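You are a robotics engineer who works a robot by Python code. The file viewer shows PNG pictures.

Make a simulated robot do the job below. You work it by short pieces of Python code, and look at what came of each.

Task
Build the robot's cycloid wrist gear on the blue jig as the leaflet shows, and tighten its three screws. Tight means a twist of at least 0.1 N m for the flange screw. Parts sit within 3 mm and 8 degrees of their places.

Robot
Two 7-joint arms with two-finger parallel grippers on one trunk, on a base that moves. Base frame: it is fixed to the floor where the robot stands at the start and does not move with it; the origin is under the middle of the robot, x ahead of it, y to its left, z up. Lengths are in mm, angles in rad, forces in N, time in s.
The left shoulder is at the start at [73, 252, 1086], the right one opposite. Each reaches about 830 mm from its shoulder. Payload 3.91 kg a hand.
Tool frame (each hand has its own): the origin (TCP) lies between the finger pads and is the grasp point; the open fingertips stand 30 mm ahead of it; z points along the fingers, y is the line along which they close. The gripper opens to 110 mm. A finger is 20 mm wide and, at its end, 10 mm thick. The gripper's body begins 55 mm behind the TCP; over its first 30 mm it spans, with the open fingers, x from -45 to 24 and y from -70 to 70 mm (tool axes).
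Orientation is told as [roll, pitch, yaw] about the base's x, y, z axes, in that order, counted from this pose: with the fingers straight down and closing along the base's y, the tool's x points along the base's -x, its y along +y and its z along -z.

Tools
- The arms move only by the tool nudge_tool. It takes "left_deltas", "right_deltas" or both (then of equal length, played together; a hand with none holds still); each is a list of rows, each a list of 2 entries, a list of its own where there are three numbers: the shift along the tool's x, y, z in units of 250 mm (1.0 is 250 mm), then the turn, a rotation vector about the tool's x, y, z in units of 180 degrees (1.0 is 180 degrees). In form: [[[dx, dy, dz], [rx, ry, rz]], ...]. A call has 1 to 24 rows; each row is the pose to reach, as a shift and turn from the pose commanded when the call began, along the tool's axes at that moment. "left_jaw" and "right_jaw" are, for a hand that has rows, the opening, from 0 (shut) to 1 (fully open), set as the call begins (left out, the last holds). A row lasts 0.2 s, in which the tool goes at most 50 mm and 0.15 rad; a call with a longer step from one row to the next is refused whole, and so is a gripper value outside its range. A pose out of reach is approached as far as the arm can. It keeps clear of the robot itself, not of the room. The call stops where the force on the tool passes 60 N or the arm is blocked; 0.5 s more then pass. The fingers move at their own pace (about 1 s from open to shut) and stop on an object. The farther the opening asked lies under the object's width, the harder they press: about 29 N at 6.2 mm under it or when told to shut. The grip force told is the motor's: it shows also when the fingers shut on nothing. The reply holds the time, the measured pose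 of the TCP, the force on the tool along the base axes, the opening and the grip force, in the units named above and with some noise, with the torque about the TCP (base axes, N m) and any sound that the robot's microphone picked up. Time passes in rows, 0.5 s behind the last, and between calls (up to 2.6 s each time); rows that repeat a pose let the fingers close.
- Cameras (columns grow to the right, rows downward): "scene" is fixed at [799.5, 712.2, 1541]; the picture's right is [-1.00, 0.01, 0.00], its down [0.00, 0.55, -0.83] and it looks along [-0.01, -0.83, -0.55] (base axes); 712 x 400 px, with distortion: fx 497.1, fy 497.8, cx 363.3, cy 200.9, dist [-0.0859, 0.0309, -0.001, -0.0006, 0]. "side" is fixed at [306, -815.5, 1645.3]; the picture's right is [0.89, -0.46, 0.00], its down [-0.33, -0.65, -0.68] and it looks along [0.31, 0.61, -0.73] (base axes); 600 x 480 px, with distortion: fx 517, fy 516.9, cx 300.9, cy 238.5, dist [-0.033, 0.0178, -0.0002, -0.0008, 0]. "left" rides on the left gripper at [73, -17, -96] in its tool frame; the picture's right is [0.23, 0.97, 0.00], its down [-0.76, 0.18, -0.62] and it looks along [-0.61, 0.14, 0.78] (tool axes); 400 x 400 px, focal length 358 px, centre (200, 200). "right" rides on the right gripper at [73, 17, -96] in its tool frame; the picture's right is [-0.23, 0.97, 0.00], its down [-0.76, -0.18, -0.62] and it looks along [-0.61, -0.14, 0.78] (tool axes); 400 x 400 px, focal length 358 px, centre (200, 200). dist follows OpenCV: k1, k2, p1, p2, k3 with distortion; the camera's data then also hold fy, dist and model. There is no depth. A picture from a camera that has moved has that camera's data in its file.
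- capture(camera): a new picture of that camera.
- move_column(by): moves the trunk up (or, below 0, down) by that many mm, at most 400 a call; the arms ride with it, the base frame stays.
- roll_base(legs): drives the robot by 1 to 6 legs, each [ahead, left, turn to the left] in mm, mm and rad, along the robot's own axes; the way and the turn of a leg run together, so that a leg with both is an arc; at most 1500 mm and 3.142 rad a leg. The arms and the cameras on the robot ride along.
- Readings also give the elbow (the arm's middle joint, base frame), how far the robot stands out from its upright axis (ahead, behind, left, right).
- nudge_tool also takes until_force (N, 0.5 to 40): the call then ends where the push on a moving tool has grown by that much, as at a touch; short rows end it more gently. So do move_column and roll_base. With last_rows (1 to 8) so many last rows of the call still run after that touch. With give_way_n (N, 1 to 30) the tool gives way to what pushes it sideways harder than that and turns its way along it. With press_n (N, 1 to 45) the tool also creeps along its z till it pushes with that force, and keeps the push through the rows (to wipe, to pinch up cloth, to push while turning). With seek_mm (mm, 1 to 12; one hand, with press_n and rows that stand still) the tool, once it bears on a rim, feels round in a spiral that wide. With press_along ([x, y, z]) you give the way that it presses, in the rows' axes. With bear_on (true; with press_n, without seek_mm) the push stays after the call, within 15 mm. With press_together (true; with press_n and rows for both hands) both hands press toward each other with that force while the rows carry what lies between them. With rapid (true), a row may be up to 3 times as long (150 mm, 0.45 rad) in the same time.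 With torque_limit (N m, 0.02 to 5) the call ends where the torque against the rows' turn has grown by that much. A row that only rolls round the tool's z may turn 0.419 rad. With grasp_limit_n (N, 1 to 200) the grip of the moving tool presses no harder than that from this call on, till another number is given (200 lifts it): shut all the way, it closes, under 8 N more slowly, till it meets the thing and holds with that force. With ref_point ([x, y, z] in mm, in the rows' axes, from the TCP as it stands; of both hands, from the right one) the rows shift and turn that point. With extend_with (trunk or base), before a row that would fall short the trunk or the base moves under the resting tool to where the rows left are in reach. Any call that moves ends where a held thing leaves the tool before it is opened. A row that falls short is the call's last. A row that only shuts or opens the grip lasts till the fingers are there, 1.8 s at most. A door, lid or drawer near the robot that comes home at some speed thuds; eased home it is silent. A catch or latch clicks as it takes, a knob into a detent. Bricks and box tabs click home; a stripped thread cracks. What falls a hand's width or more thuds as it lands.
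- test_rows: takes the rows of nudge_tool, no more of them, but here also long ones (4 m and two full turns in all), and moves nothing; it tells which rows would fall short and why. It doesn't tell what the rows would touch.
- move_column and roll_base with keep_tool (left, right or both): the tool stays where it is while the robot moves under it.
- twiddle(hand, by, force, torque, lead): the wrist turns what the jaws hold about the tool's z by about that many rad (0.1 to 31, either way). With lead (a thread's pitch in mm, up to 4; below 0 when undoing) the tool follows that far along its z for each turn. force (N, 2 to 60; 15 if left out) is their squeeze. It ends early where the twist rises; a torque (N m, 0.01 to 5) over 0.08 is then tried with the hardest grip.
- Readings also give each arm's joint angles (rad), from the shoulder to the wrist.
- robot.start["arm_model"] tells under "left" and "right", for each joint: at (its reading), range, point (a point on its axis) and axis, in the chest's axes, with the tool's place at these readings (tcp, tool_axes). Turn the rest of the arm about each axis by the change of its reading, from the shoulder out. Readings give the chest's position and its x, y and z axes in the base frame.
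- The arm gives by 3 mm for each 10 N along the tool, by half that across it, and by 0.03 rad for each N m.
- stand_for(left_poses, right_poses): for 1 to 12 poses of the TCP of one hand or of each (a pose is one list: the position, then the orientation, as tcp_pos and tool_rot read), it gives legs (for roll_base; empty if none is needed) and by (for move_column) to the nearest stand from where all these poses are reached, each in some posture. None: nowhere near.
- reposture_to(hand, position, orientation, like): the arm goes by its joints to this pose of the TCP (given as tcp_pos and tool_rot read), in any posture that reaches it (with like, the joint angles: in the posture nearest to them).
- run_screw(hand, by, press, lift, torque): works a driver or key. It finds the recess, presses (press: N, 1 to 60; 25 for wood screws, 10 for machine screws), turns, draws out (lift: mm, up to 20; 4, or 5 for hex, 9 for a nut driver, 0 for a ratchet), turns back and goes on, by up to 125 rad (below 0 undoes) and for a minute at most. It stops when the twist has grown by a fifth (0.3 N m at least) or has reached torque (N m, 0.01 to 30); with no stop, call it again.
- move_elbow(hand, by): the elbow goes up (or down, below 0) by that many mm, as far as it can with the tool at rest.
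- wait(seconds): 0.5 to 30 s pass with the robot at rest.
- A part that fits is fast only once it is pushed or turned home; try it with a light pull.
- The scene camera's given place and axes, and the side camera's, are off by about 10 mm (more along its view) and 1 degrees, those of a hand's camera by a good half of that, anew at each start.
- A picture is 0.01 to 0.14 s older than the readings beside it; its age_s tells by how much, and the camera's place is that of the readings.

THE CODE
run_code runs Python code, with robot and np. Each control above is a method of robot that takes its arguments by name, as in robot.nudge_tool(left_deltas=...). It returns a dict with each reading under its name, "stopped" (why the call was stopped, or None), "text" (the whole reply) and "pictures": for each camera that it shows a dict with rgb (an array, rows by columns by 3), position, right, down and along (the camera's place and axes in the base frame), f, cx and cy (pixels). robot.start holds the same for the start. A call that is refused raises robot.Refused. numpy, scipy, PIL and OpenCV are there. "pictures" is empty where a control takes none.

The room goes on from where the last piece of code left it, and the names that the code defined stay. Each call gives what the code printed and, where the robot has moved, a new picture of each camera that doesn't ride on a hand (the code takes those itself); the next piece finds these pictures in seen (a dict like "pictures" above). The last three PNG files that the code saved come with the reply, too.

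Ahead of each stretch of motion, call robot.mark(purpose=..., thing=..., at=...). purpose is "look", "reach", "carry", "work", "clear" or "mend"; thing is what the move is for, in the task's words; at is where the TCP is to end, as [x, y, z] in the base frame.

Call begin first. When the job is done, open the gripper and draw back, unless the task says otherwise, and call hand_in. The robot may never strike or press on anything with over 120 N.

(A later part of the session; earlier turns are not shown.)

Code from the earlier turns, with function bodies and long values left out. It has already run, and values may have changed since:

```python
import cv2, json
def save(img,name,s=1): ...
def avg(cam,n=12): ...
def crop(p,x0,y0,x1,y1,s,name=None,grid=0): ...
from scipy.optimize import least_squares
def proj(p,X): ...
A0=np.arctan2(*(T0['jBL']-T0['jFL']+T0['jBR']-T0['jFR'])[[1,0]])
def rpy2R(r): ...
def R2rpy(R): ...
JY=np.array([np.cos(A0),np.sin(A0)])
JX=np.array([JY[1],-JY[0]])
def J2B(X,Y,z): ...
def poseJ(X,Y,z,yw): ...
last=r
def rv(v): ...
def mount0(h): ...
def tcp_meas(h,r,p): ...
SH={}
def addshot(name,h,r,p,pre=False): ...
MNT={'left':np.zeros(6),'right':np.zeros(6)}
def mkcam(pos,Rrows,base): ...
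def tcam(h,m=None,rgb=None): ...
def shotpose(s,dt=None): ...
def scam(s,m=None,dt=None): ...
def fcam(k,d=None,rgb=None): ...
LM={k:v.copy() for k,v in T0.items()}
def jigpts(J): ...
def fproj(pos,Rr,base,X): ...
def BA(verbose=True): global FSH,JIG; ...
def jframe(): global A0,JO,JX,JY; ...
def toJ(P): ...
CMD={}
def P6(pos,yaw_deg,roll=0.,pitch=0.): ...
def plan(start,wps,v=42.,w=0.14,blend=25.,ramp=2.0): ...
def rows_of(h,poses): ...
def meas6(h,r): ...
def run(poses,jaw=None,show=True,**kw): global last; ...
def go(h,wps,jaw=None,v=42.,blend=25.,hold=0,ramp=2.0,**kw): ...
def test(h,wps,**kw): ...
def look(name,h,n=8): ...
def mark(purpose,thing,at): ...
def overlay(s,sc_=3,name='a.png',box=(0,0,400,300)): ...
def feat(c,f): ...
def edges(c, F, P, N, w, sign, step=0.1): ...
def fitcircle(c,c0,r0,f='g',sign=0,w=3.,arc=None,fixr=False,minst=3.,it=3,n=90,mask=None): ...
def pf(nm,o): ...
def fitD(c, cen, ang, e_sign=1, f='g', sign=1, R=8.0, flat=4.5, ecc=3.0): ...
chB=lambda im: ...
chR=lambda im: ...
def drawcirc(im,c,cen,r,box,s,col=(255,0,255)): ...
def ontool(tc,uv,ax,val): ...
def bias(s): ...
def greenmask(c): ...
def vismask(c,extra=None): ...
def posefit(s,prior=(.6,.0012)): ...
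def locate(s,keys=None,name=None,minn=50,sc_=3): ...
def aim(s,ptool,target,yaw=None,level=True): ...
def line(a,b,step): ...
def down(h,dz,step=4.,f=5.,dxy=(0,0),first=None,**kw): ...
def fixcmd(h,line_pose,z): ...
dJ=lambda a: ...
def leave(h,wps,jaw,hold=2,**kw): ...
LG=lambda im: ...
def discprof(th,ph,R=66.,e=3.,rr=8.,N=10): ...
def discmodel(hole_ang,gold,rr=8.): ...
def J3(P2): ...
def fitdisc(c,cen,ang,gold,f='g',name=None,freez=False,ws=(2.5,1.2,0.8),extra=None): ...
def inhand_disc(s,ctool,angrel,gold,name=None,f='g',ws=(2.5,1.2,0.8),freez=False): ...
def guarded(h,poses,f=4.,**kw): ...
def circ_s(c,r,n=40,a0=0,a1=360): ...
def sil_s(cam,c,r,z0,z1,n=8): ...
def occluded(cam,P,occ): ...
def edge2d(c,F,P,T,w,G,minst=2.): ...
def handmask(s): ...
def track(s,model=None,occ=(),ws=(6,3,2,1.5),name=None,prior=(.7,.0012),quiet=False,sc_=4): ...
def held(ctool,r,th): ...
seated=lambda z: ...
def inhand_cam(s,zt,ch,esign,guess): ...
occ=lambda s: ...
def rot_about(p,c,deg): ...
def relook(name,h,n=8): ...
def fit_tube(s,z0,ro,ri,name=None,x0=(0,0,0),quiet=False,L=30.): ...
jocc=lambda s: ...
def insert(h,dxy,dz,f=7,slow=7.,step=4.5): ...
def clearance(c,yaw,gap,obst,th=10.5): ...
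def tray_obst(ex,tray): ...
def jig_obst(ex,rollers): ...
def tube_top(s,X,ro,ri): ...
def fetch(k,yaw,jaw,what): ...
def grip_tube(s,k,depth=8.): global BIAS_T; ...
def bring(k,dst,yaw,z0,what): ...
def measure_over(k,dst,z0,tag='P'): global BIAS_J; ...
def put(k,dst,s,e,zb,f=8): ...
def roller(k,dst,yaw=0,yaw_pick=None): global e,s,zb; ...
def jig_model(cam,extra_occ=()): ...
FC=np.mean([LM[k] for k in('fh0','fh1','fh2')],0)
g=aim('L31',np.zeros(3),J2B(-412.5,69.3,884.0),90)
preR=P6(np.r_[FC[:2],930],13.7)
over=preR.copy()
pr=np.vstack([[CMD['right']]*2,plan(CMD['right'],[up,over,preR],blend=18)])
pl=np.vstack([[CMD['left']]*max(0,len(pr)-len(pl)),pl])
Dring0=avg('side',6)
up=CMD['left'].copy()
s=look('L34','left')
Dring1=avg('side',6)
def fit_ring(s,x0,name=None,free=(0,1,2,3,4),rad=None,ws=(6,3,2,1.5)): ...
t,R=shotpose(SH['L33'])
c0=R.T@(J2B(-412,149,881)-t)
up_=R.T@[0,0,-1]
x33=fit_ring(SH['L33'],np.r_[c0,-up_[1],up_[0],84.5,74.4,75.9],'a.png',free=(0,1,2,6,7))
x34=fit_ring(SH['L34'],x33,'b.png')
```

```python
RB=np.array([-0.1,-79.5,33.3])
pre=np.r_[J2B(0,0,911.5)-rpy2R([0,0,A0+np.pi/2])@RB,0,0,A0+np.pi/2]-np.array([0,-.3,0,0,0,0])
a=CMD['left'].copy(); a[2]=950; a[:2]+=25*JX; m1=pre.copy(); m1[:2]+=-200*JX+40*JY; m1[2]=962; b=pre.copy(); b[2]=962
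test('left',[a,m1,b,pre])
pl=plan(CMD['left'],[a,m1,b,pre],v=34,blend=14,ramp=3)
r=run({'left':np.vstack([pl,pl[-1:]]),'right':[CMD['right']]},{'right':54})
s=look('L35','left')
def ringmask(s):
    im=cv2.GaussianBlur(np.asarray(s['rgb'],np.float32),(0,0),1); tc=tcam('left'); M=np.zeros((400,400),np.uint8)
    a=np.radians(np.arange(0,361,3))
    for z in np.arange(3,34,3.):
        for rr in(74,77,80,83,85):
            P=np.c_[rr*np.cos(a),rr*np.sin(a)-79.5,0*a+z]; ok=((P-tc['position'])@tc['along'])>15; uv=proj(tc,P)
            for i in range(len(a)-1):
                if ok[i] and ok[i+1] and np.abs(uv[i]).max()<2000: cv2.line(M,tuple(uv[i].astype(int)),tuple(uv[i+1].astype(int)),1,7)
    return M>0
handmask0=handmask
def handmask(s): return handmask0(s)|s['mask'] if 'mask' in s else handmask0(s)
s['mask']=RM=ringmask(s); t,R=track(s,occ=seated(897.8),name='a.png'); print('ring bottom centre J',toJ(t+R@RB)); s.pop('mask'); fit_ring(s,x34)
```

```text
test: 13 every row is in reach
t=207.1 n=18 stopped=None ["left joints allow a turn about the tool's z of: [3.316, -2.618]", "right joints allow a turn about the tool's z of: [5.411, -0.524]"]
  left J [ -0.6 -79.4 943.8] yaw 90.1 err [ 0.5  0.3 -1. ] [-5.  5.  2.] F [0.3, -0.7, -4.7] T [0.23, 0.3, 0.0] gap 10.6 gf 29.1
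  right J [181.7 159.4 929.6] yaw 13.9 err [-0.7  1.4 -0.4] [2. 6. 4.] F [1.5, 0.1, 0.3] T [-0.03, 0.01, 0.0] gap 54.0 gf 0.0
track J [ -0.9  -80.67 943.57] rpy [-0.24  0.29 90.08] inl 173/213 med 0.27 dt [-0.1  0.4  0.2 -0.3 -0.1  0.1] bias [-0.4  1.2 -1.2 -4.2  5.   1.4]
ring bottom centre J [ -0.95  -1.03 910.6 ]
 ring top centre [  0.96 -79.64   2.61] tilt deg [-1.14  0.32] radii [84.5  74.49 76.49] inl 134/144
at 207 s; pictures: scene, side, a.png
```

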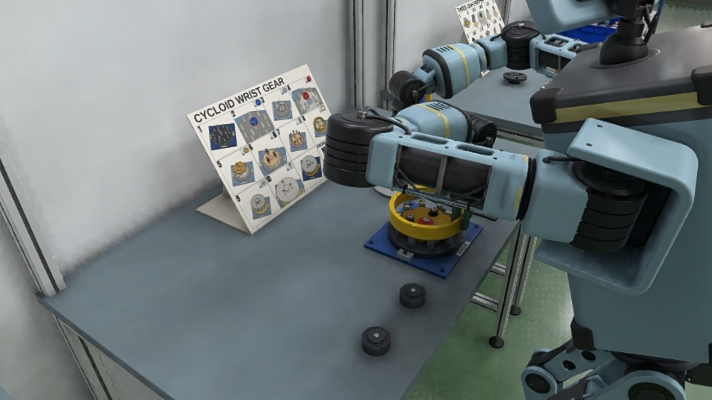

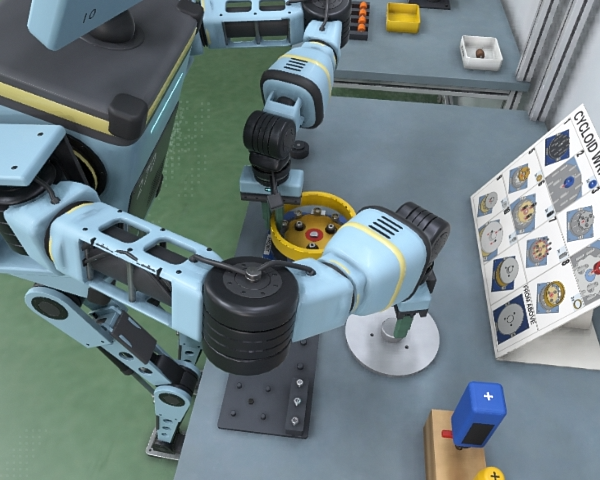

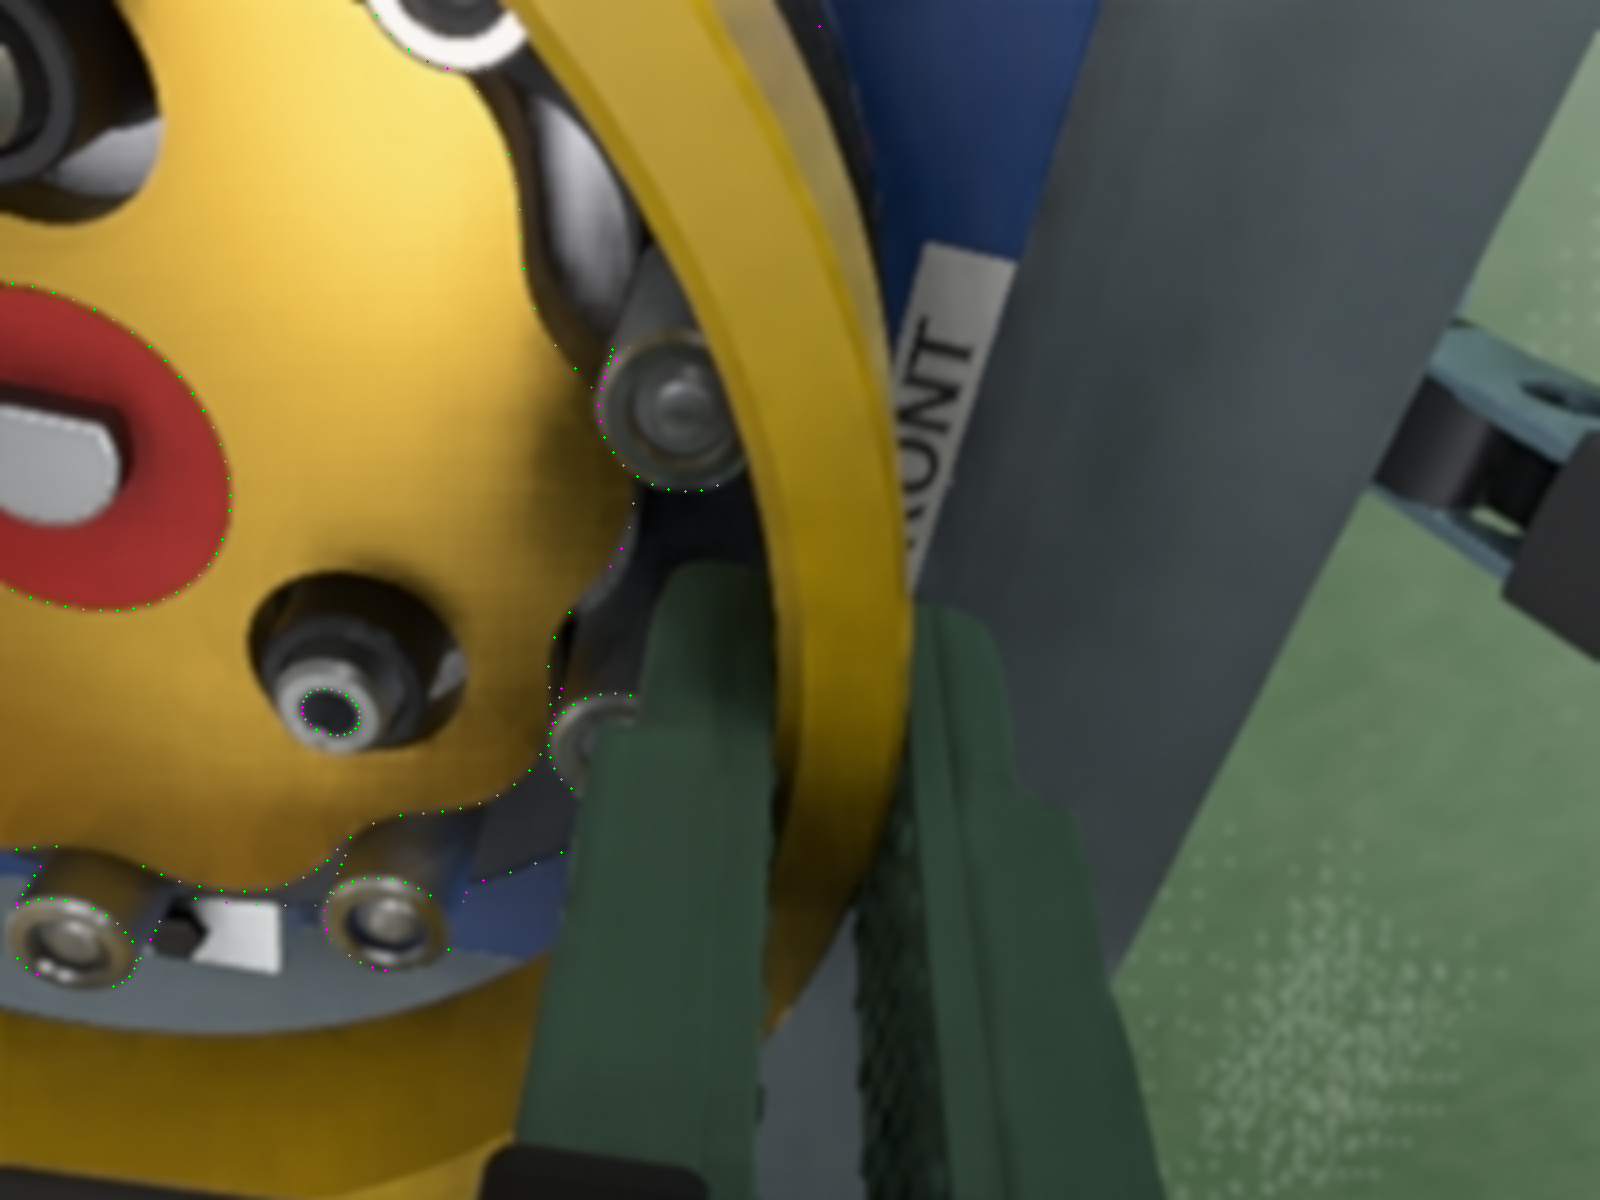

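```python
fit_ring(s,x34,free=(0,1))
r=insert('left',(0.85,0.85),910.6-876.8+1.0,f=7,slow=9,step=3.5)
s=look('L36','left'); s['mask']=RM; t,R=track(s,occ=seated(897.8),name='a.png'); print('ring bottom centre J',toJ(t+R@RB)); s.pop('mask'); fit_ring(s,x34,free=(0,1))
```

```text
ring top centre [ -0.1  -79.37   3.4 ] tilt deg [0.01 0.1 ] radii [84.5  74.49 76.49] inl 120/141
t=210.0 n=13 stopped=None ["left joints allow a turn about the tool's z of: [3.316, -2.793]"]
  left J [  0.4 -80.  909.5] yaw 90.1 err [-0.9  0.9 -0.5] [-5.  4.  2.] F [0.4, 0.0, -3.6] T [0.2, 0.16, 0.03] gap 10.6 gf 29.2
track J [  0.15 -79.97 909.66] rpy [-0.24  0.19 90.07] inl 57/111 med 0.56 dt [-0.2 -0.3  0.1 -0.2  0.  -0.1] bias [-0.7  1.1 -0.3 -4.1  3.3  1.2]
ring bottom centre J [  0.06  -0.34 876.68]
 ring top centre [  0.01 -79.46   3.4 ] tilt deg [0.01 0.1 ] radii [84.5  74.49 76.49] inl 101/117
at 210 s; pictures: scene, side, a.png
```

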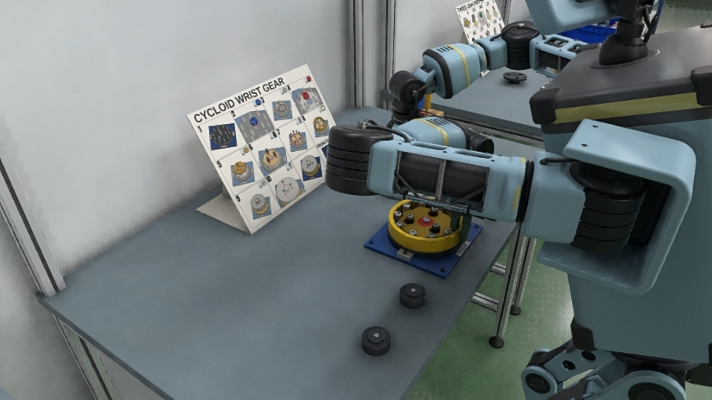

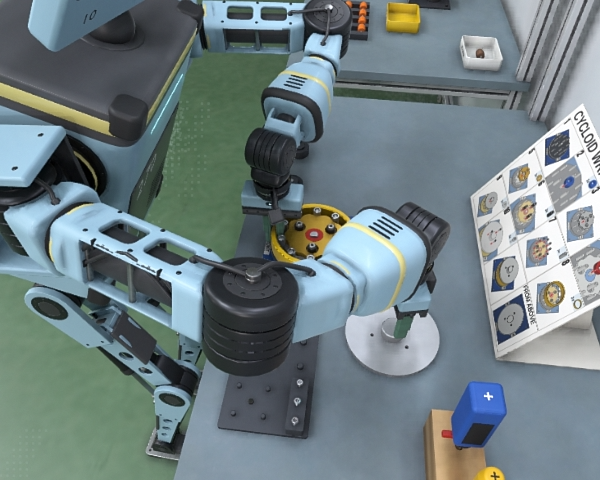

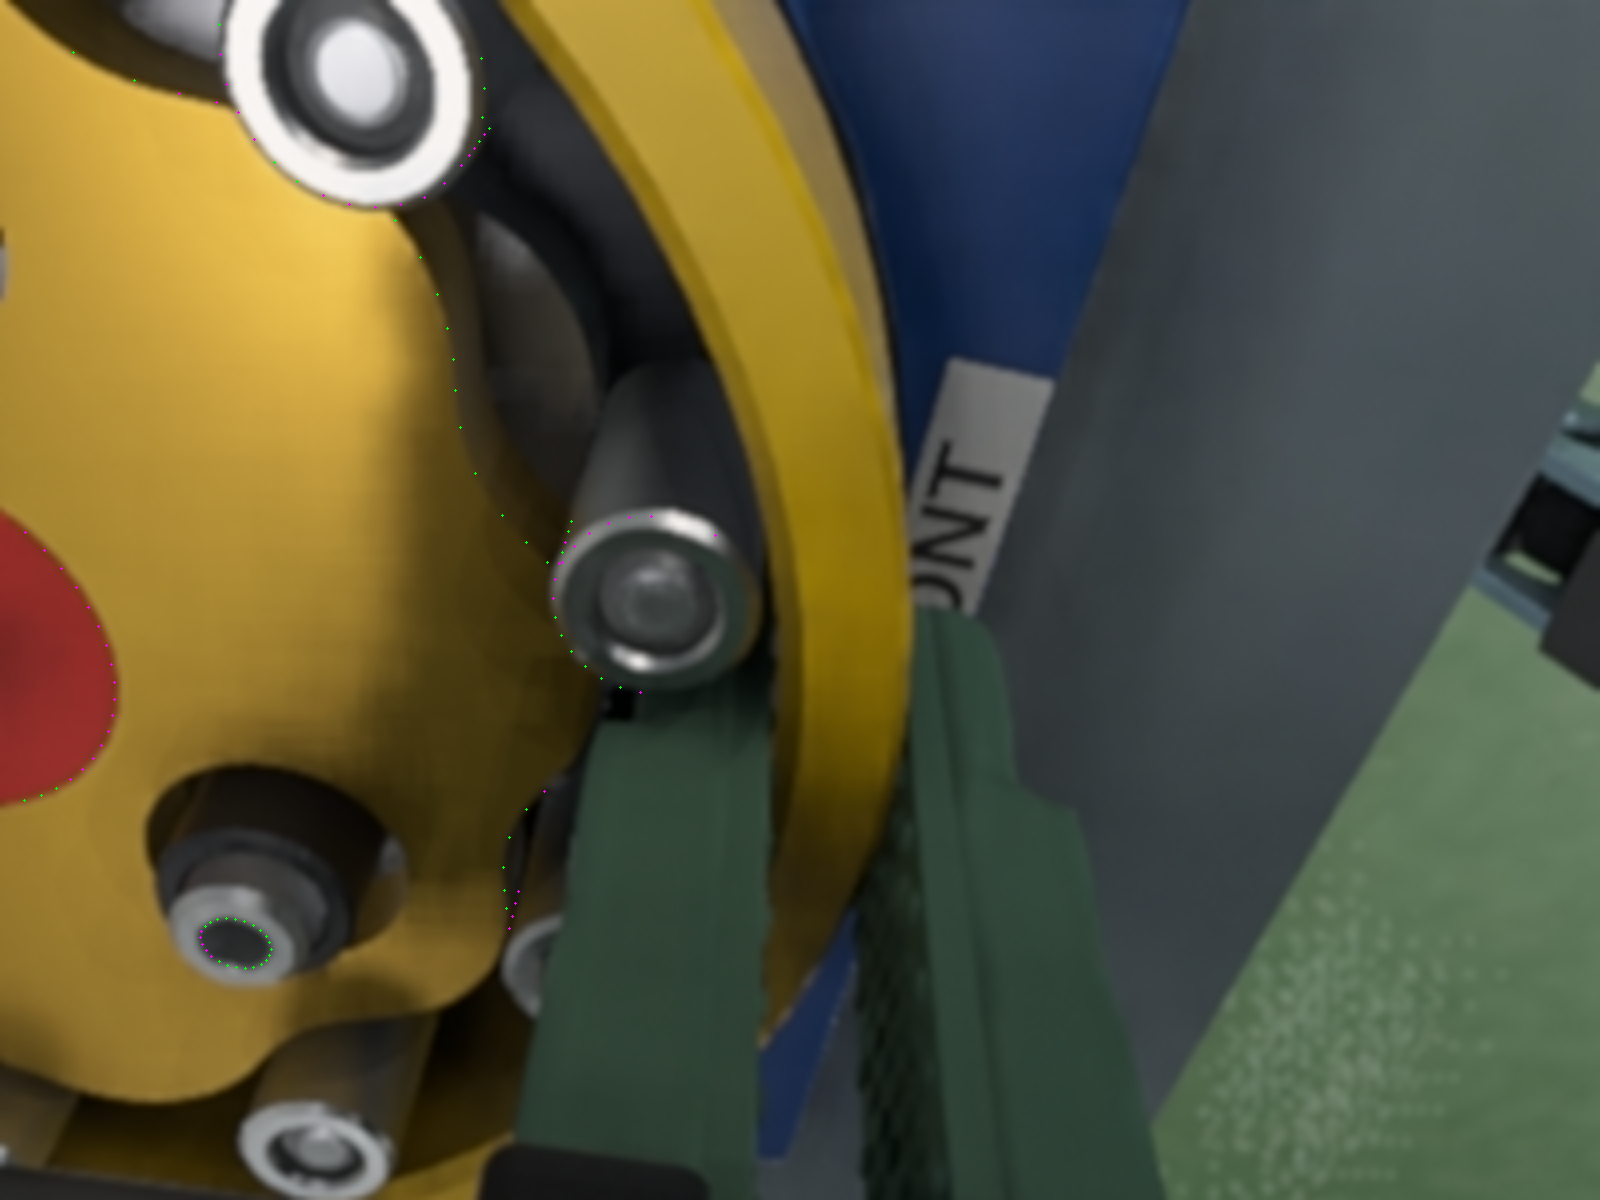

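```python
import inspect
sc=avg('scene',6); sd=avg('side',6)
print(type(sc))
a=sc['rgb'] if isinstance(sc,dict) else sc
b=sd['rgb'] if isinstance(sd,dict) else sd
save(a,'a.png',2); save(b,'b.png',2)
l=robot.capture(camera='left')
print(l.keys())
save(l['pictures']['left']['rgb'] if 'pictures' in l else l['rgb'],'c.png',2)
for k in ['sh','q0','q1','q2','knob','fh0','fh1','fh2','s0','s1','s2','drv']:
    print(k,np.round(toJ(LM[k]),1))
```

```text
<class 'dict'>
dict_keys(['stopped', 'text', 'taken', 'pictures'])
sh [ -1.6   0.  903.2]
q0 [ 37.1   0.  911.6]
q1 [-18.6 -32.2 911.6]
q2 [-18.6  32.2 911.6]
knob [182.6 160.2 875.5]
fh0 [147.  171.1 859.3]
fh1 [191.2 124.9 859.3]
fh2 [209.2 186.3 859.3]
s0 [311.2   8.8 883.7]
s1 [343.3   8.8 883.6]
s2 [375.4   9.  883.6]
drv [ 401.9  244.7 1075.2]
at 210 s; pictures: a.png, b.png, c.png
```

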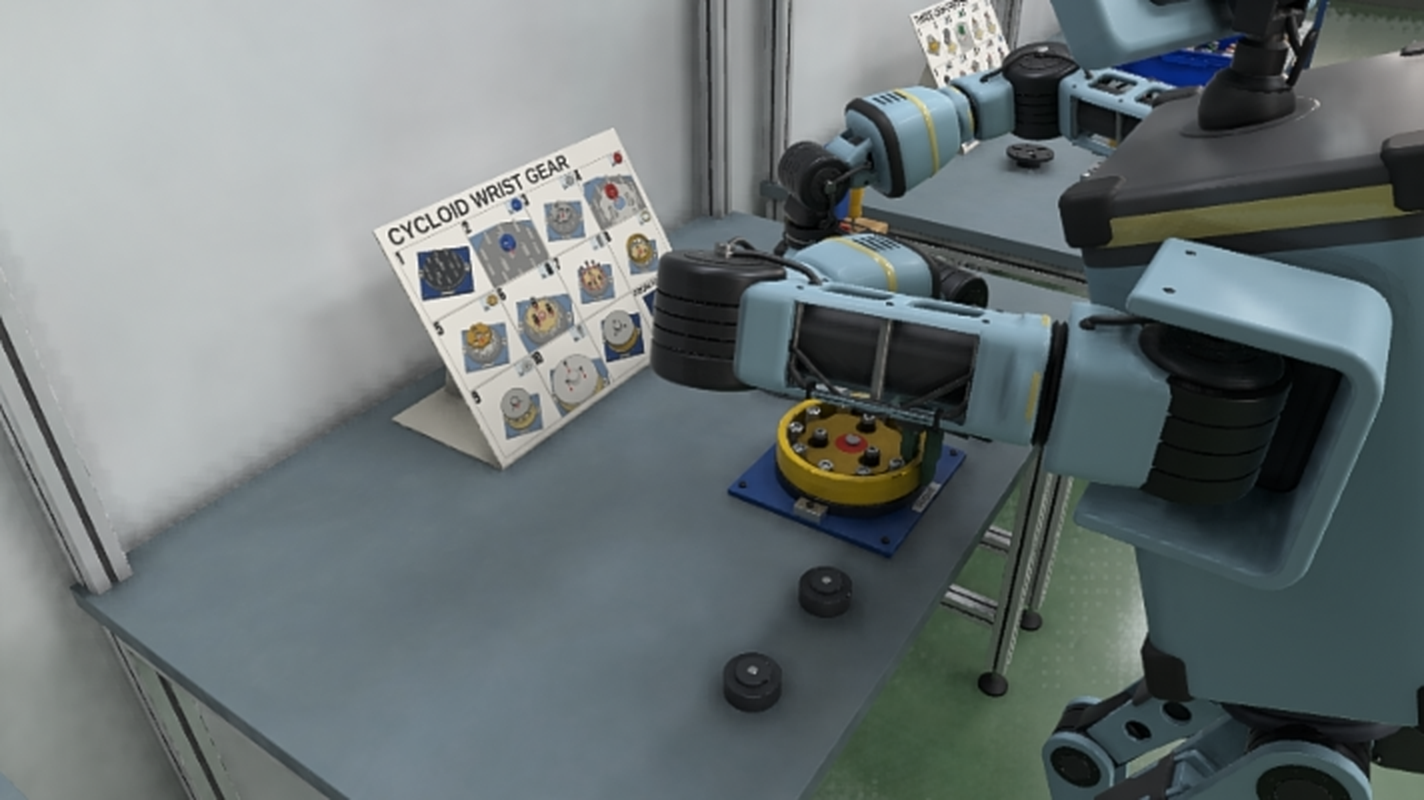

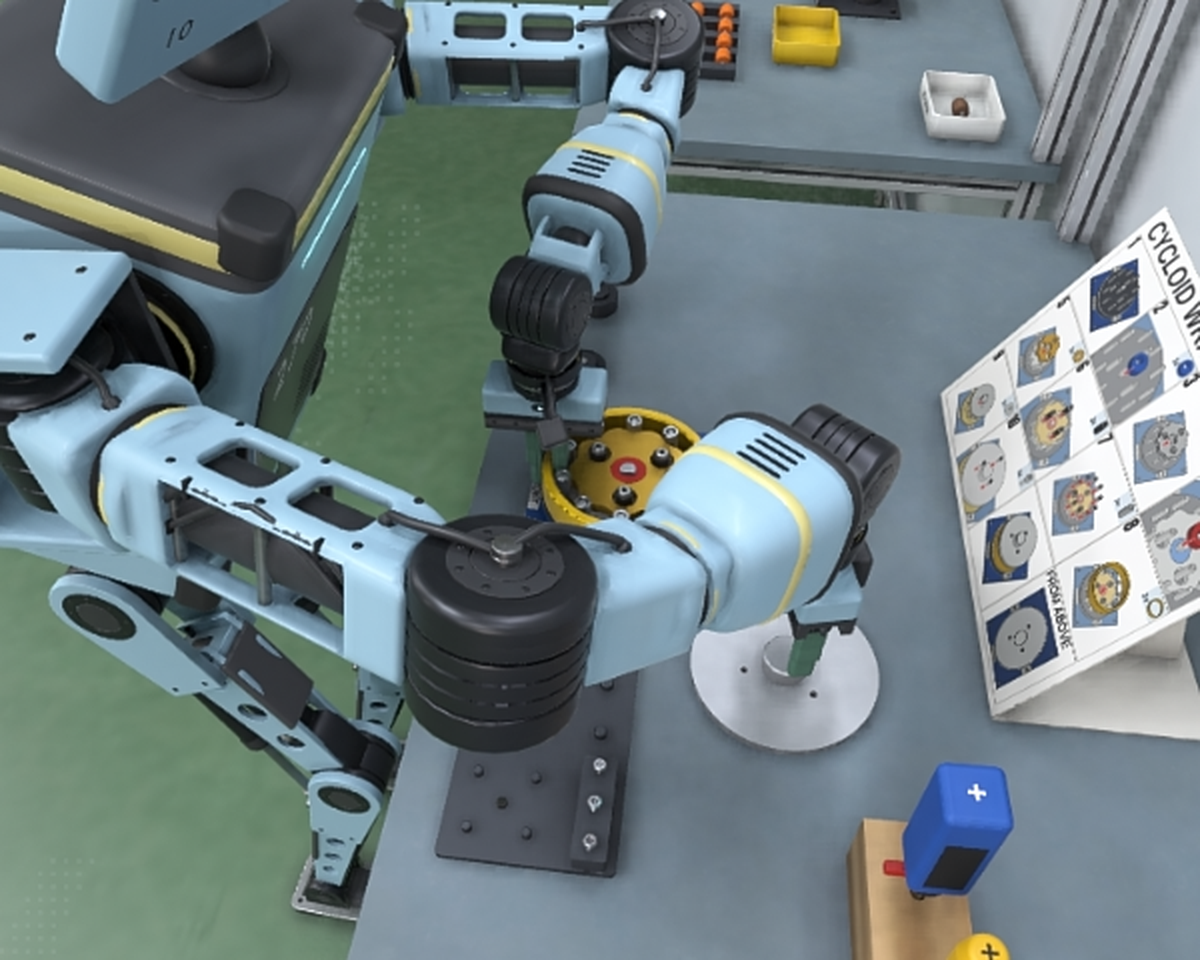

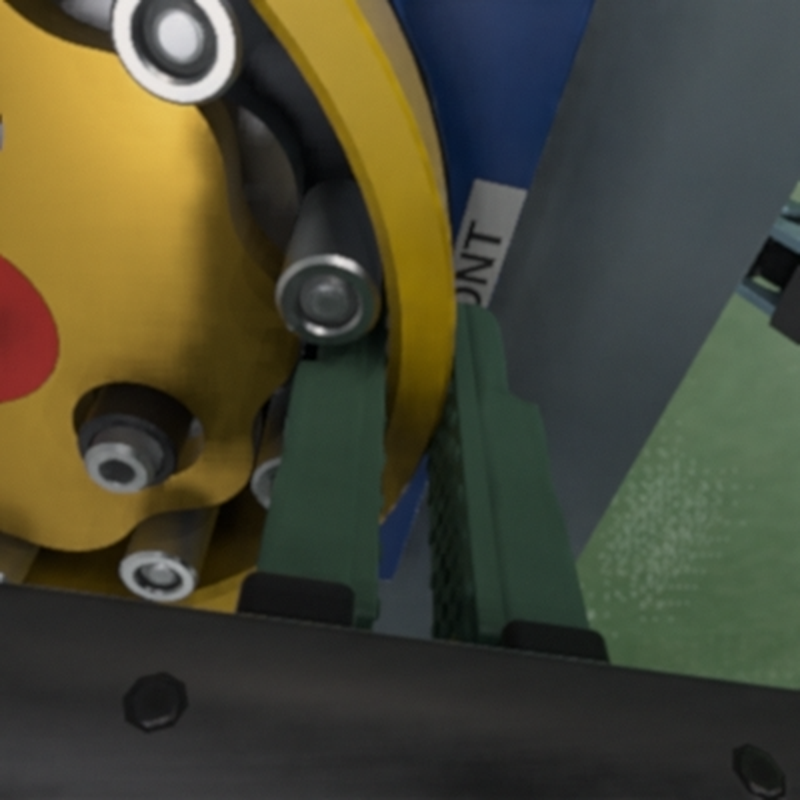

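```python
def obs_pose(ang,d,z):
    return P6(J2B(d*np.cos(np.radians(ang)),d*np.sin(np.radians(ang)),z),ang+90)
print(MNT['left'] if isinstance(MNT,dict) else MNT)
c=tcam('left'); print({k:v for k,v in c.items() if k!='rgb'})
from scipy.spatial.transform import Rotation as Rot
R0=np.diag([-1.,1,-1])
def Rof(p): return Rot.from_euler('xyz',p[3:]).as_matrix()@R0
def camat(h,p):
    c=dict(tcam(h)); R=Rof(p)
    c['position']=p[:3]+R@np.array(c['position'])
    for k in('right','down','along'): c[k]=R@np.array(c[k])
    return c
for ang,d,z in[(128,167,1093),(128,170,1050),(150,170,1050),(140,175,1060)]:
    p=obs_pose(ang,d,z); c=camat('left',p)
    print(ang,d,z,[np.round(proj(c,LM[k])).tolist() for k in('q0','q1','q2','jBL','jFL','jBR')])
    up=CMD['left'].copy(); up[2]=975
    test('left',[up,p])
```

```text
[ 5.32 -1.53  3.69  0.01 -0.    0.01]
{'f': 357.7, 'cx': 199.5, 'cy': 199.5, 'position': array([ 78.32, -18.53, -92.31]), 'right': array([0.22, 0.98, 0.01]), 'down': array([-0.76,  0.18, -0.62]), 'along': array([-0.61,  0.13,  0.78])}
128 167 1093 [[[189.0, 239.0]], [[131.0, 223.0]], [[177.0, 192.0]], [[171.0, 79.0]], [[55.0, 177.0]], [[278.0, 201.0]]]
test: 19 every row is in reach
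128 170 1050 [[[187.0, 272.0]], [[123.0, 256.0]], [[174.0, 224.0]], [[167.0, 101.0]], [[41.0, 204.0]], [[284.0, 228.0]]]
test: 19 every row is in reach
150 170 1050 [[[175.0, 276.0]], [[122.0, 245.0]], [[188.0, 231.0]], [[223.0, 115.0]], [[44.0, 166.0]], [[265.0, 257.0]]]
test: 22 every row is in reach
140 175 1060 [[[180.0, 270.0]], [[123.0, 246.0]], [[181.0, 224.0]], [[198.0, 107.0]], [[44.0, 182.0]], [[272.0, 242.0]]]
test: 21 every row is in reach
at 210 s; pictures: scene, side
```

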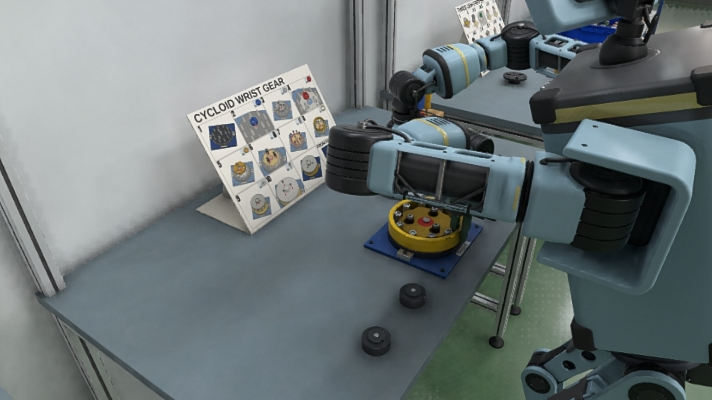

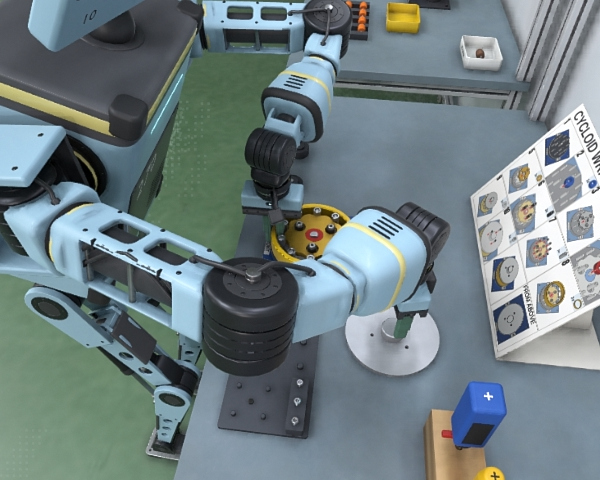

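```python
OBS=obs_pose(128,170,1085)
mark('clear','yellow ring',OBS[:3])
up=CMD['left'].copy(); up[2]=965
r=leave('left',[up],15,hold=3,v=25)
print(np.round(toJ(last['left_tcp_pos']),1),last['left_finger_gap'],last['left_force'])
s=look('RG1','left',4); save(s['rgb'] if 'rgb' in s else s['p']['rgb'],'a.png',2)
```

```text
t=212.0 n=7 stopped=None ["left joints allow a turn about the tool's z of: [3.316, -2.618]"]
  left J [  0.8 -79.1 963. ] yaw 90.1 err [-0.3  0.  -2. ] [-6.  4.  2.] F [-0.2, -0.8, -0.7] T [-0.02, 0.0, 0.01] gap 14.7 gf 0.0
[  0.8 -79.1 963. ] 14.7 [-0.2, -0.8, -0.7]
at 212 s; pictures: scene, side, a.png
```

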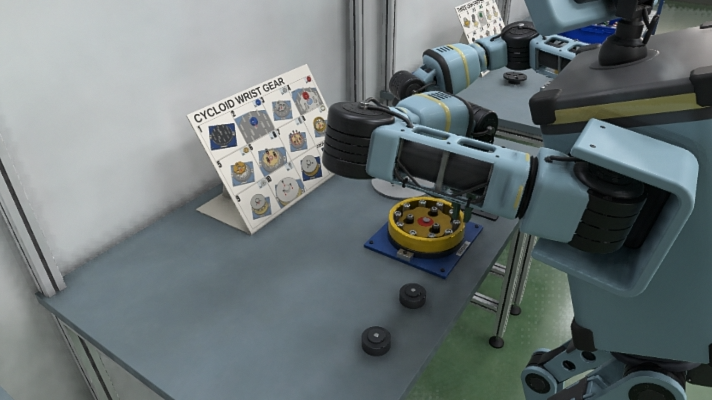

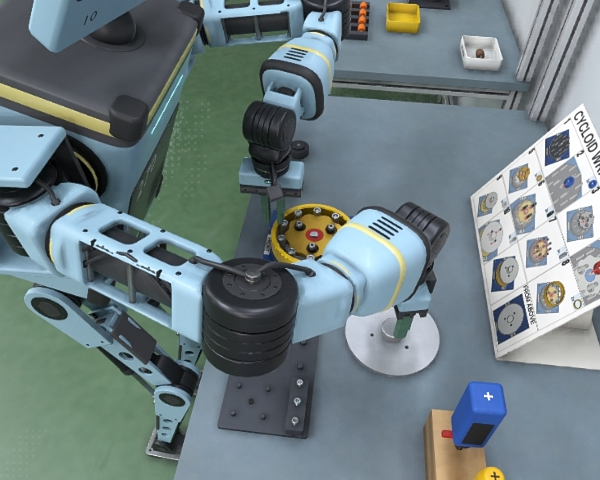

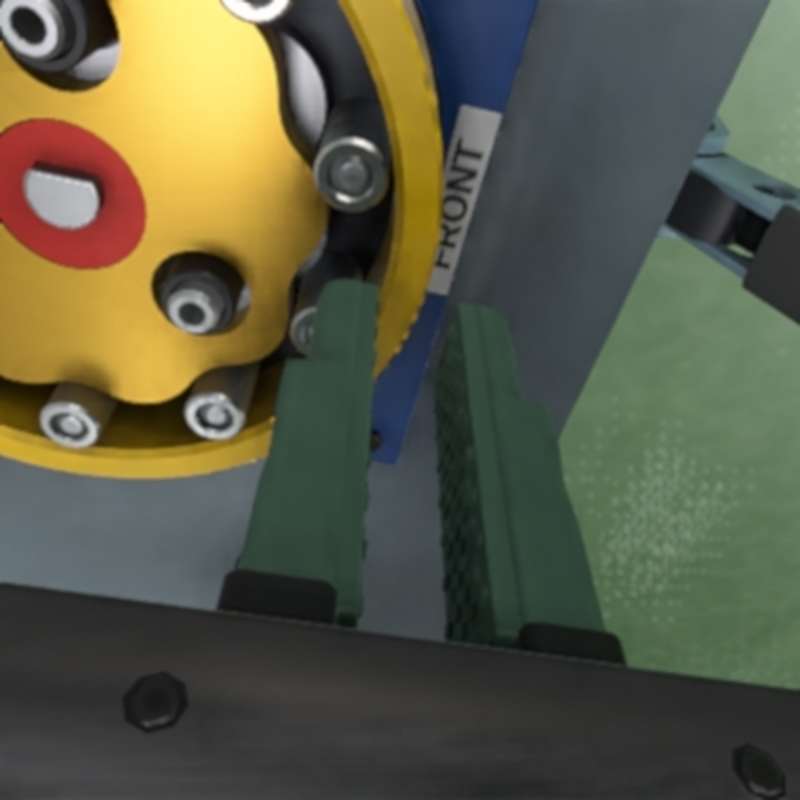

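```python
s=look('F1','right',8)
print(s.keys())
c=tcam('right',rgb=s['rgb'])
print(np.round(toJ(last['right_tcp_pos']),1))
cs=scam(s)
im=save(s['rgb'],'a.png',2)
for k in('fh0','fh1','fh2'):
    try:
        print(k,np.round(proj(cs,LM[k]),1), fitcircle(cs,LM[k],2.7,w=2.0))
    except Exception as e: print(k,e)
print(fitcircle(cs,LM['knob'],20,w=3.0))
```

```text
859.26],
       [ 650.95, -422.98,  859.26],
       [ 650.73, -423.03,  859.26],
       [ 650.52, -423.09,  859.26],
       [ 650.31, -423.17,  859.26],
       [ 650.11, -423.26,  859.26],
       [ 649.91, -423.37,  859.26],
       [ 649.73, -423.49,  859.26],
       [ 649.55, -423.62,  859.26],
       [ 649.38, -423.76,  859.26],
       [ 649.22, -423.92,  859.26],
       [ 649.  , -424.02,  859.26],
       [ 648.86, -424.2 ,  859.26],
       [ 648.73, -424.39,  859.26],
       [ 648.62, -424.59,  859.26],
       [ 648.62, -424.84,  859.26],
       [ 648.53, -425.05,  859.26],
       [ 648.47, -425.26,  859.26],
       [ 648.42, -425.47,  859.26],
       [ 648.38, -425.69,  859.26],
       [ 648.36, -425.91,  859.26],
       [ 648.35, -426.13,  859.26],
       [ 648.36, -426.36,  859.26],
       [ 648.39, -426.58,  859.26],
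       [ 648.43, -426.79,  859.26],
       [ 648.58, -426.98,  859.26],
       [ 648.65, -427.18,  859.26],
       [ 648.64, -427.42,  859.26],
       [ 648.74, -427.62,  859.26],
       [ 648.85, -427.81,  859.26],
       [ 648.98, -427.99,  859.26],
       [ 649.12, -428.17,  859.26],
       [ 649.34, -428.26,  859.26],
       [ 649.5 , -428.41,  859.26],
       [ 649.66, -428.54,  859.26]]), 'uv': array([154.5 ,  15.88])}
fh2 [[128.7 145.7]] {'c': array([ 693.16, -474.91,  859.28]), 'r': np.float64(3.083246584854182), 'med': 0.006275450222512857, 'n': 90, 'E': array([[ 691.4 , -477.57,  859.28],
       [ 691.64, -477.6 ,  859.28],
       [ 691.83, -477.7 ,  859.28],
       [ 692.03, -477.78,  859.28],
       [ 692.23, -477.85,  859.28],
       [ 692.44, -477.91,  859.28],
       [ 692.65, -477.95,  859.28],
       [ 692.87, -477.98,  859.28],
       [ 693.08, -477.99,  859.28],
       [ 693.3 , -477.99,  859.28],
       [ 693.5 , -477.88,  859.28],
       [ 693.71, -477.84,  859.28],
       [ 693.93, -477.9 ,  859.28],
       [ 694.14, -477.83,  859.28],
       [ 694.34, -477.76,  859.28],
       [ 694.54, -477.67,  859.28],
       [ 694.68, -477.48,  859.28],
       [ 694.85, -477.37,  859.28],
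       [ 695.02, -477.24,  859.28],
       [ 695.18, -477.11,  859.28],
       [ 695.4 , -477.03,  859.28],
       [ 695.54, -476.87,  859.28],
       [ 695.75, -476.75,  859.28],
       [ 695.88, -476.57,  859.28],
       [ 695.9 , -476.33,  859.28],
       [ 695.99, -476.13,  859.28],
       [ 696.07, -475.93,  859.28],
       [ 696.13, -475.73,  859.28],
       [ 696.18, -475.52,  859.28],
       [ 696.22, -475.3 ,  859.28],
       [ 696.24, -475.09,  859.28],
       [ 696.24, -474.87,  859.28],
       [ 696.23, -474.66,  859.28],
       [ 696.21, -474.44,  859.28],
       [ 696.17, -474.23,  859.28],
       [ 696.11, -474.02,  859.28],
       [ 696.05, -473.82,  859.28],
       [ 695.96, -473.62,  859.28],
       [ 695.87, -473.43,  859.28],
       [ 695.76, -473.24,  859.28],
       [ 695.63, -473.07,  859.28],
       [ 695.5 , -472.9 ,  859.28],
       [ 695.35, -472.74,  859.28],
       [ 695.2 , -472.59,  859.28],
       [ 695.03, -472.45,  859.28],
       [ 694.86, -472.33,  859.28],
       [ 694.67, -472.22,  859.28],
       [ 694.48, -472.12,  859.28],
       [ 694.28, -472.03,  859.28],
       [ 694.08, -471.96,  859.28],
       [ 693.87, -471.9 ,  859.28],
       [ 693.66, -471.86,  859.28],
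       [ 693.45, -471.83,  859.28],
       [ 693.23, -471.82,  859.28],
       [ 693.02, -471.82,  859.28],
       [ 692.8 , -471.84,  859.28],
       [ 692.59, -471.87,  859.28],
       [ 692.38, -471.92,  859.28],
       [ 692.17, -471.98,  859.28],
       [ 691.97, -472.06,  859.28],
       [ 691.77, -472.15,  859.28],
       [ 691.58, -472.25,  859.28],
       [ 691.4 , -472.36,  859.28],
       [ 691.29, -472.57,  859.28],
       [ 691.13, -472.71,  859.28],
       [ 690.91, -472.79,  859.28],
       [ 690.77, -472.95,  859.28],
       [ 690.64, -473.12,  859.28],
       [ 690.52, -473.3 ,  859.28],
       [ 690.41, -473.49,  859.28],
       [ 690.32, -473.68,  859.28],
       [ 690.24, -473.88,  859.28],
       [ 690.18, -474.09,  859.28],
       [ 690.13, -474.3 ,  859.28],
       [ 690.19, -474.52,  859.28],
       [ 690.17, -474.73,  859.28],
       [ 690.17, -474.94,  859.28],
       [ 690.18, -475.15,  859.28],
       [ 690.1 , -475.37,  859.28],
       [ 690.14, -475.58,  859.28],
       [ 690.2 , -475.79,  859.28],
       [ 690.26, -475.99,  859.28],
       [ 690.35, -476.19,  859.28],
       [ 690.44, -476.39,  859.28],
       [ 690.55, -476.57,  859.28],
       [ 690.68, -476.75,  859.28],
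       [ 690.73, -476.98,  859.28],
       [ 690.89, -477.15,  859.28],
       [ 691.05, -477.3 ,  859.28],
       [ 691.22, -477.44,  859.28]]), 'uv': array([127.14, 144.67])}
{'c': array([ 687.74, -439.05,  875.52]), 'r': np.float64(20.1923206989897), 'med': 0.4229727691596388, 'n': 43, 'E': array([[ 675.92, -456.6 ,  875.52],
       [ 677.19, -457.37,  875.52],
       [ 678.55, -457.96,  875.52],
       [ 679.98, -458.36,  875.52],
       [ 681.33, -458.95,  875.52],
       [ 682.78, -459.24,  875.52],
       [ 684.25, -459.33,  875.52],
       [ 687.13, -459.7 ,  875.52],
       [ 688.59, -459.69,  875.52],
       [ 689.87, -458.08,  875.52],
       [ 691.15, -457.59,  875.52],
       [ 692.83, -458.75,  875.52],
       [ 694.14, -458.15,  875.52],
       [ 694.98, -456.44,  875.52],
       [ 696.77, -457.05,  875.52],
       [ 698.12, -456.54,  875.52],
       [ 699.27, -455.69,  875.52],
       [ 700.24, -454.6 ,  875.52],
       [ 700.49, -452.8 ,  875.52],
       [ 702.16, -450.75,  875.52],
       [ 702.96, -449.71,  875.52],
       [ 703.68, -448.61,  875.52],
       [ 704.32, -447.47,  875.52],
       [ 704.97, -446.32,  875.52],
       [ 705.36, -445.06,  875.52],
       [ 706.81, -444.1 ,  875.52],
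       [ 706.16, -442.56,  875.52],
       [ 707.36, -441.38,  875.52],
       [ 707.49, -440.  ,  875.52],
       [ 707.73, -438.61,  875.52],
       [ 707.56, -437.22,  875.52],
       [ 706.22, -436.01,  875.52],
       [ 706.17, -434.68,  875.52],
       [ 705.84, -433.4 ,  875.52],
       [ 706.63, -431.68,  875.52],
       [ 705.99, -430.42,  875.52],
       [ 705.28, -429.21,  875.52],
       [ 704.65, -427.94,  875.52],
       [ 703.85, -426.79,  875.52],
       [ 703.04, -425.62,  875.52],
       [ 702.16, -424.51,  875.52],
       [ 701.12, -423.53,  875.52],
       [ 699.9 , -422.78,  875.52],
       [ 698.92, -421.72,  875.52],
       [ 697.7 , -420.97,  875.52],
       [ 696.47, -420.22,  875.52],
       [ 695.22, -419.47,  875.52],
       [ 693.85, -418.99,  875.52],
       [ 692.48, -418.5 ,  875.52],
       [ 691.12, -417.82,  875.52],
       [ 689.51, -419.02,  875.52],
       [ 688.12, -419.04,  875.52],
       [ 686.74, -418.96,  875.52],
       [ 685.35, -419.07,  875.52],
       [ 684.  , -419.37,  875.52],
       [ 682.63, -419.58,  875.52],
       [ 681.29, -419.97,  875.52],
       [ 680.03, -420.55,  875.52],
       [ 678.6 , -420.77,  875.52],
       [ 677.31, -421.36,  875.52],
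       [ 676.17, -422.21,  875.52],
       [ 674.92, -422.89,  875.52],
       [ 673.7 , -423.67,  875.52],
       [ 672.61, -424.61,  875.52],
       [ 671.65, -425.69,  875.52],
       [ 670.86, -426.9 ,  875.52],
       [ 670.66, -428.46,  875.52],
       [ 669.09, -429.21,  875.52],
       [ 668.56, -430.57,  875.52],
       [ 668.88, -432.22,  875.52],
       [ 668.47, -433.54,  875.52],
       [ 668.14, -434.89,  875.52],
       [ 667.72, -436.24,  875.52],
       [ 667.69, -437.64,  875.52],
       [ 667.65, -439.03,  875.52],
       [ 667.72, -440.43,  875.52],
       [ 667.88, -441.81,  875.52],
       [ 668.04, -443.21,  875.52],
       [ 668.48, -444.53,  875.52],
       [ 668.93, -445.86,  875.52],
       [ 669.28, -447.23,  875.52],
       [ 668.86, -449.06,  875.52],
       [ 670.55, -449.75,  875.52],
       [ 670.47, -451.58,  875.52],
       [ 671.4 , -452.74,  875.52],
       [ 672.48, -453.77,  875.52],
       [ 673.56, -454.79,  875.52],
       [ 674.65, -455.81,  875.52]]), 'uv': array([175.87, 116.79])}
at 212 s; pictures: a.png
```

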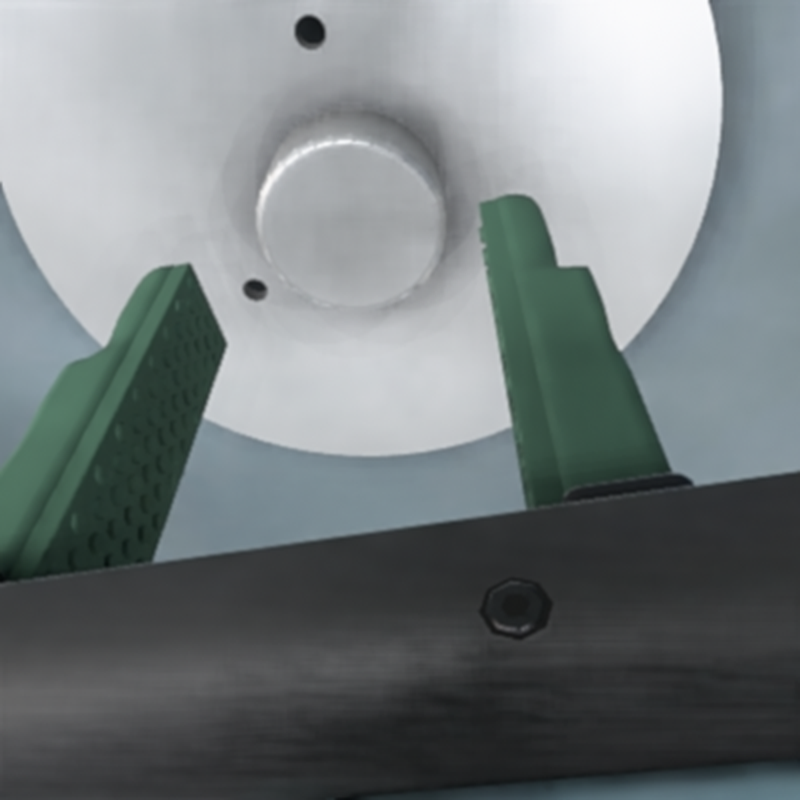

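```python
def fs(o): return None if o is None else (np.round(toJ(o['c']),2).tolist(),round(float(o['r']),2),round(float(o['med']),3),o['n'])
print('tcp',np.round(toJ(shotpose(s)[:3] if len(np.shape(shotpose(s)))==1 else shotpose(s)[0]),2) if not isinstance(shotpose(s),tuple) else [np.round(x,2) for x in shotpose(s)])
for k in('fh0','fh1','fh2'):
    try: print(k,fs(fitcircle(cs,LM[k],2.9,w=2.0)))
    except Exception as e: print(k,e)
FCb=J2B(183.4,159.8,859.3)
o=fitcircle(cs,FCb,84.4,w=3.0,n=240); print('rim',fs(o))
print(s['pose'] if 'pose' in s else s.keys())
```

```text
tcp [array([ 685.69, -437.96,  930.02]), array([[-0.94,  0.33, -0.  ],
       [ 0.33,  0.94,  0.  ],
       [ 0.01,  0.  , -1.  ]])]
fh0 ([148.11, 173.66, 859.28], 3.45, 0.112, 39)
fh1 ([192.07, 124.1, 859.26], 3.17, 0.007, 90)
fh2 ([209.91, 185.72, 859.28], 3.08, 0.006, 90)
rim ([183.07, 160.08, 859.3], 84.13, 0.004, 106)
dict_keys(['h', 't', 'R', 'rgb', 'obs', 'pre', 'gap', 'r', 'dt', 'p', 'cmd'])
at 212 s; pictures: none, as the robot has not moved
```

```python
GF=P6(J2B(182.4,161.4,891.8),13.8)
mark('reach','flange',GF[:3])
mid=CMD['left'].copy(); mid[:3]=J2B(-25,-35,1025); mid[5]=CMD['left'][5]+np.radians(30)
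pl=plan(CMD['left'],[mid,OBS],v=42)
pr=plan(CMD['right'],[GF],v=14)
print(len(pl),len(pr))
pr=np.vstack([np.repeat(CMD['right'][None],len(pl)-len(pr),0),pr])
r=run({'left':pl,'right':pr},{'left':110})
s=look('F2','right',6); save(s['rgb'],'a.png',2)
sl=look('OB0','left',12); save(sl['rgb'],'b.png',2)
```

```text
18 5
t=216.1 n=18 stopped=None ["left joints allow a turn about the tool's z of: [4.712, -1.571]", "right joints allow a turn about the tool's z of: [5.411, -0.524]"]
  left J [-104.9  132.3 1085.9] yaw 217.9 err [-1.3  1.1  0.9] [ 2.  6. -2.] F [0.4, -0.3, 0.2] T [0.02, 0.0, -0.03] gap 109.3 gf 0.1
  right J [183.3 159.9 890.5] yaw 13.9 err [-1.8  0.1 -1.3] [2. 6. 2.] F [0.1, -0.2, -0.5] T [0.02, 0.01, 0.02] gap 54.0 gf 0.1
at 216 s; pictures: scene, side, a.png, b.png
```

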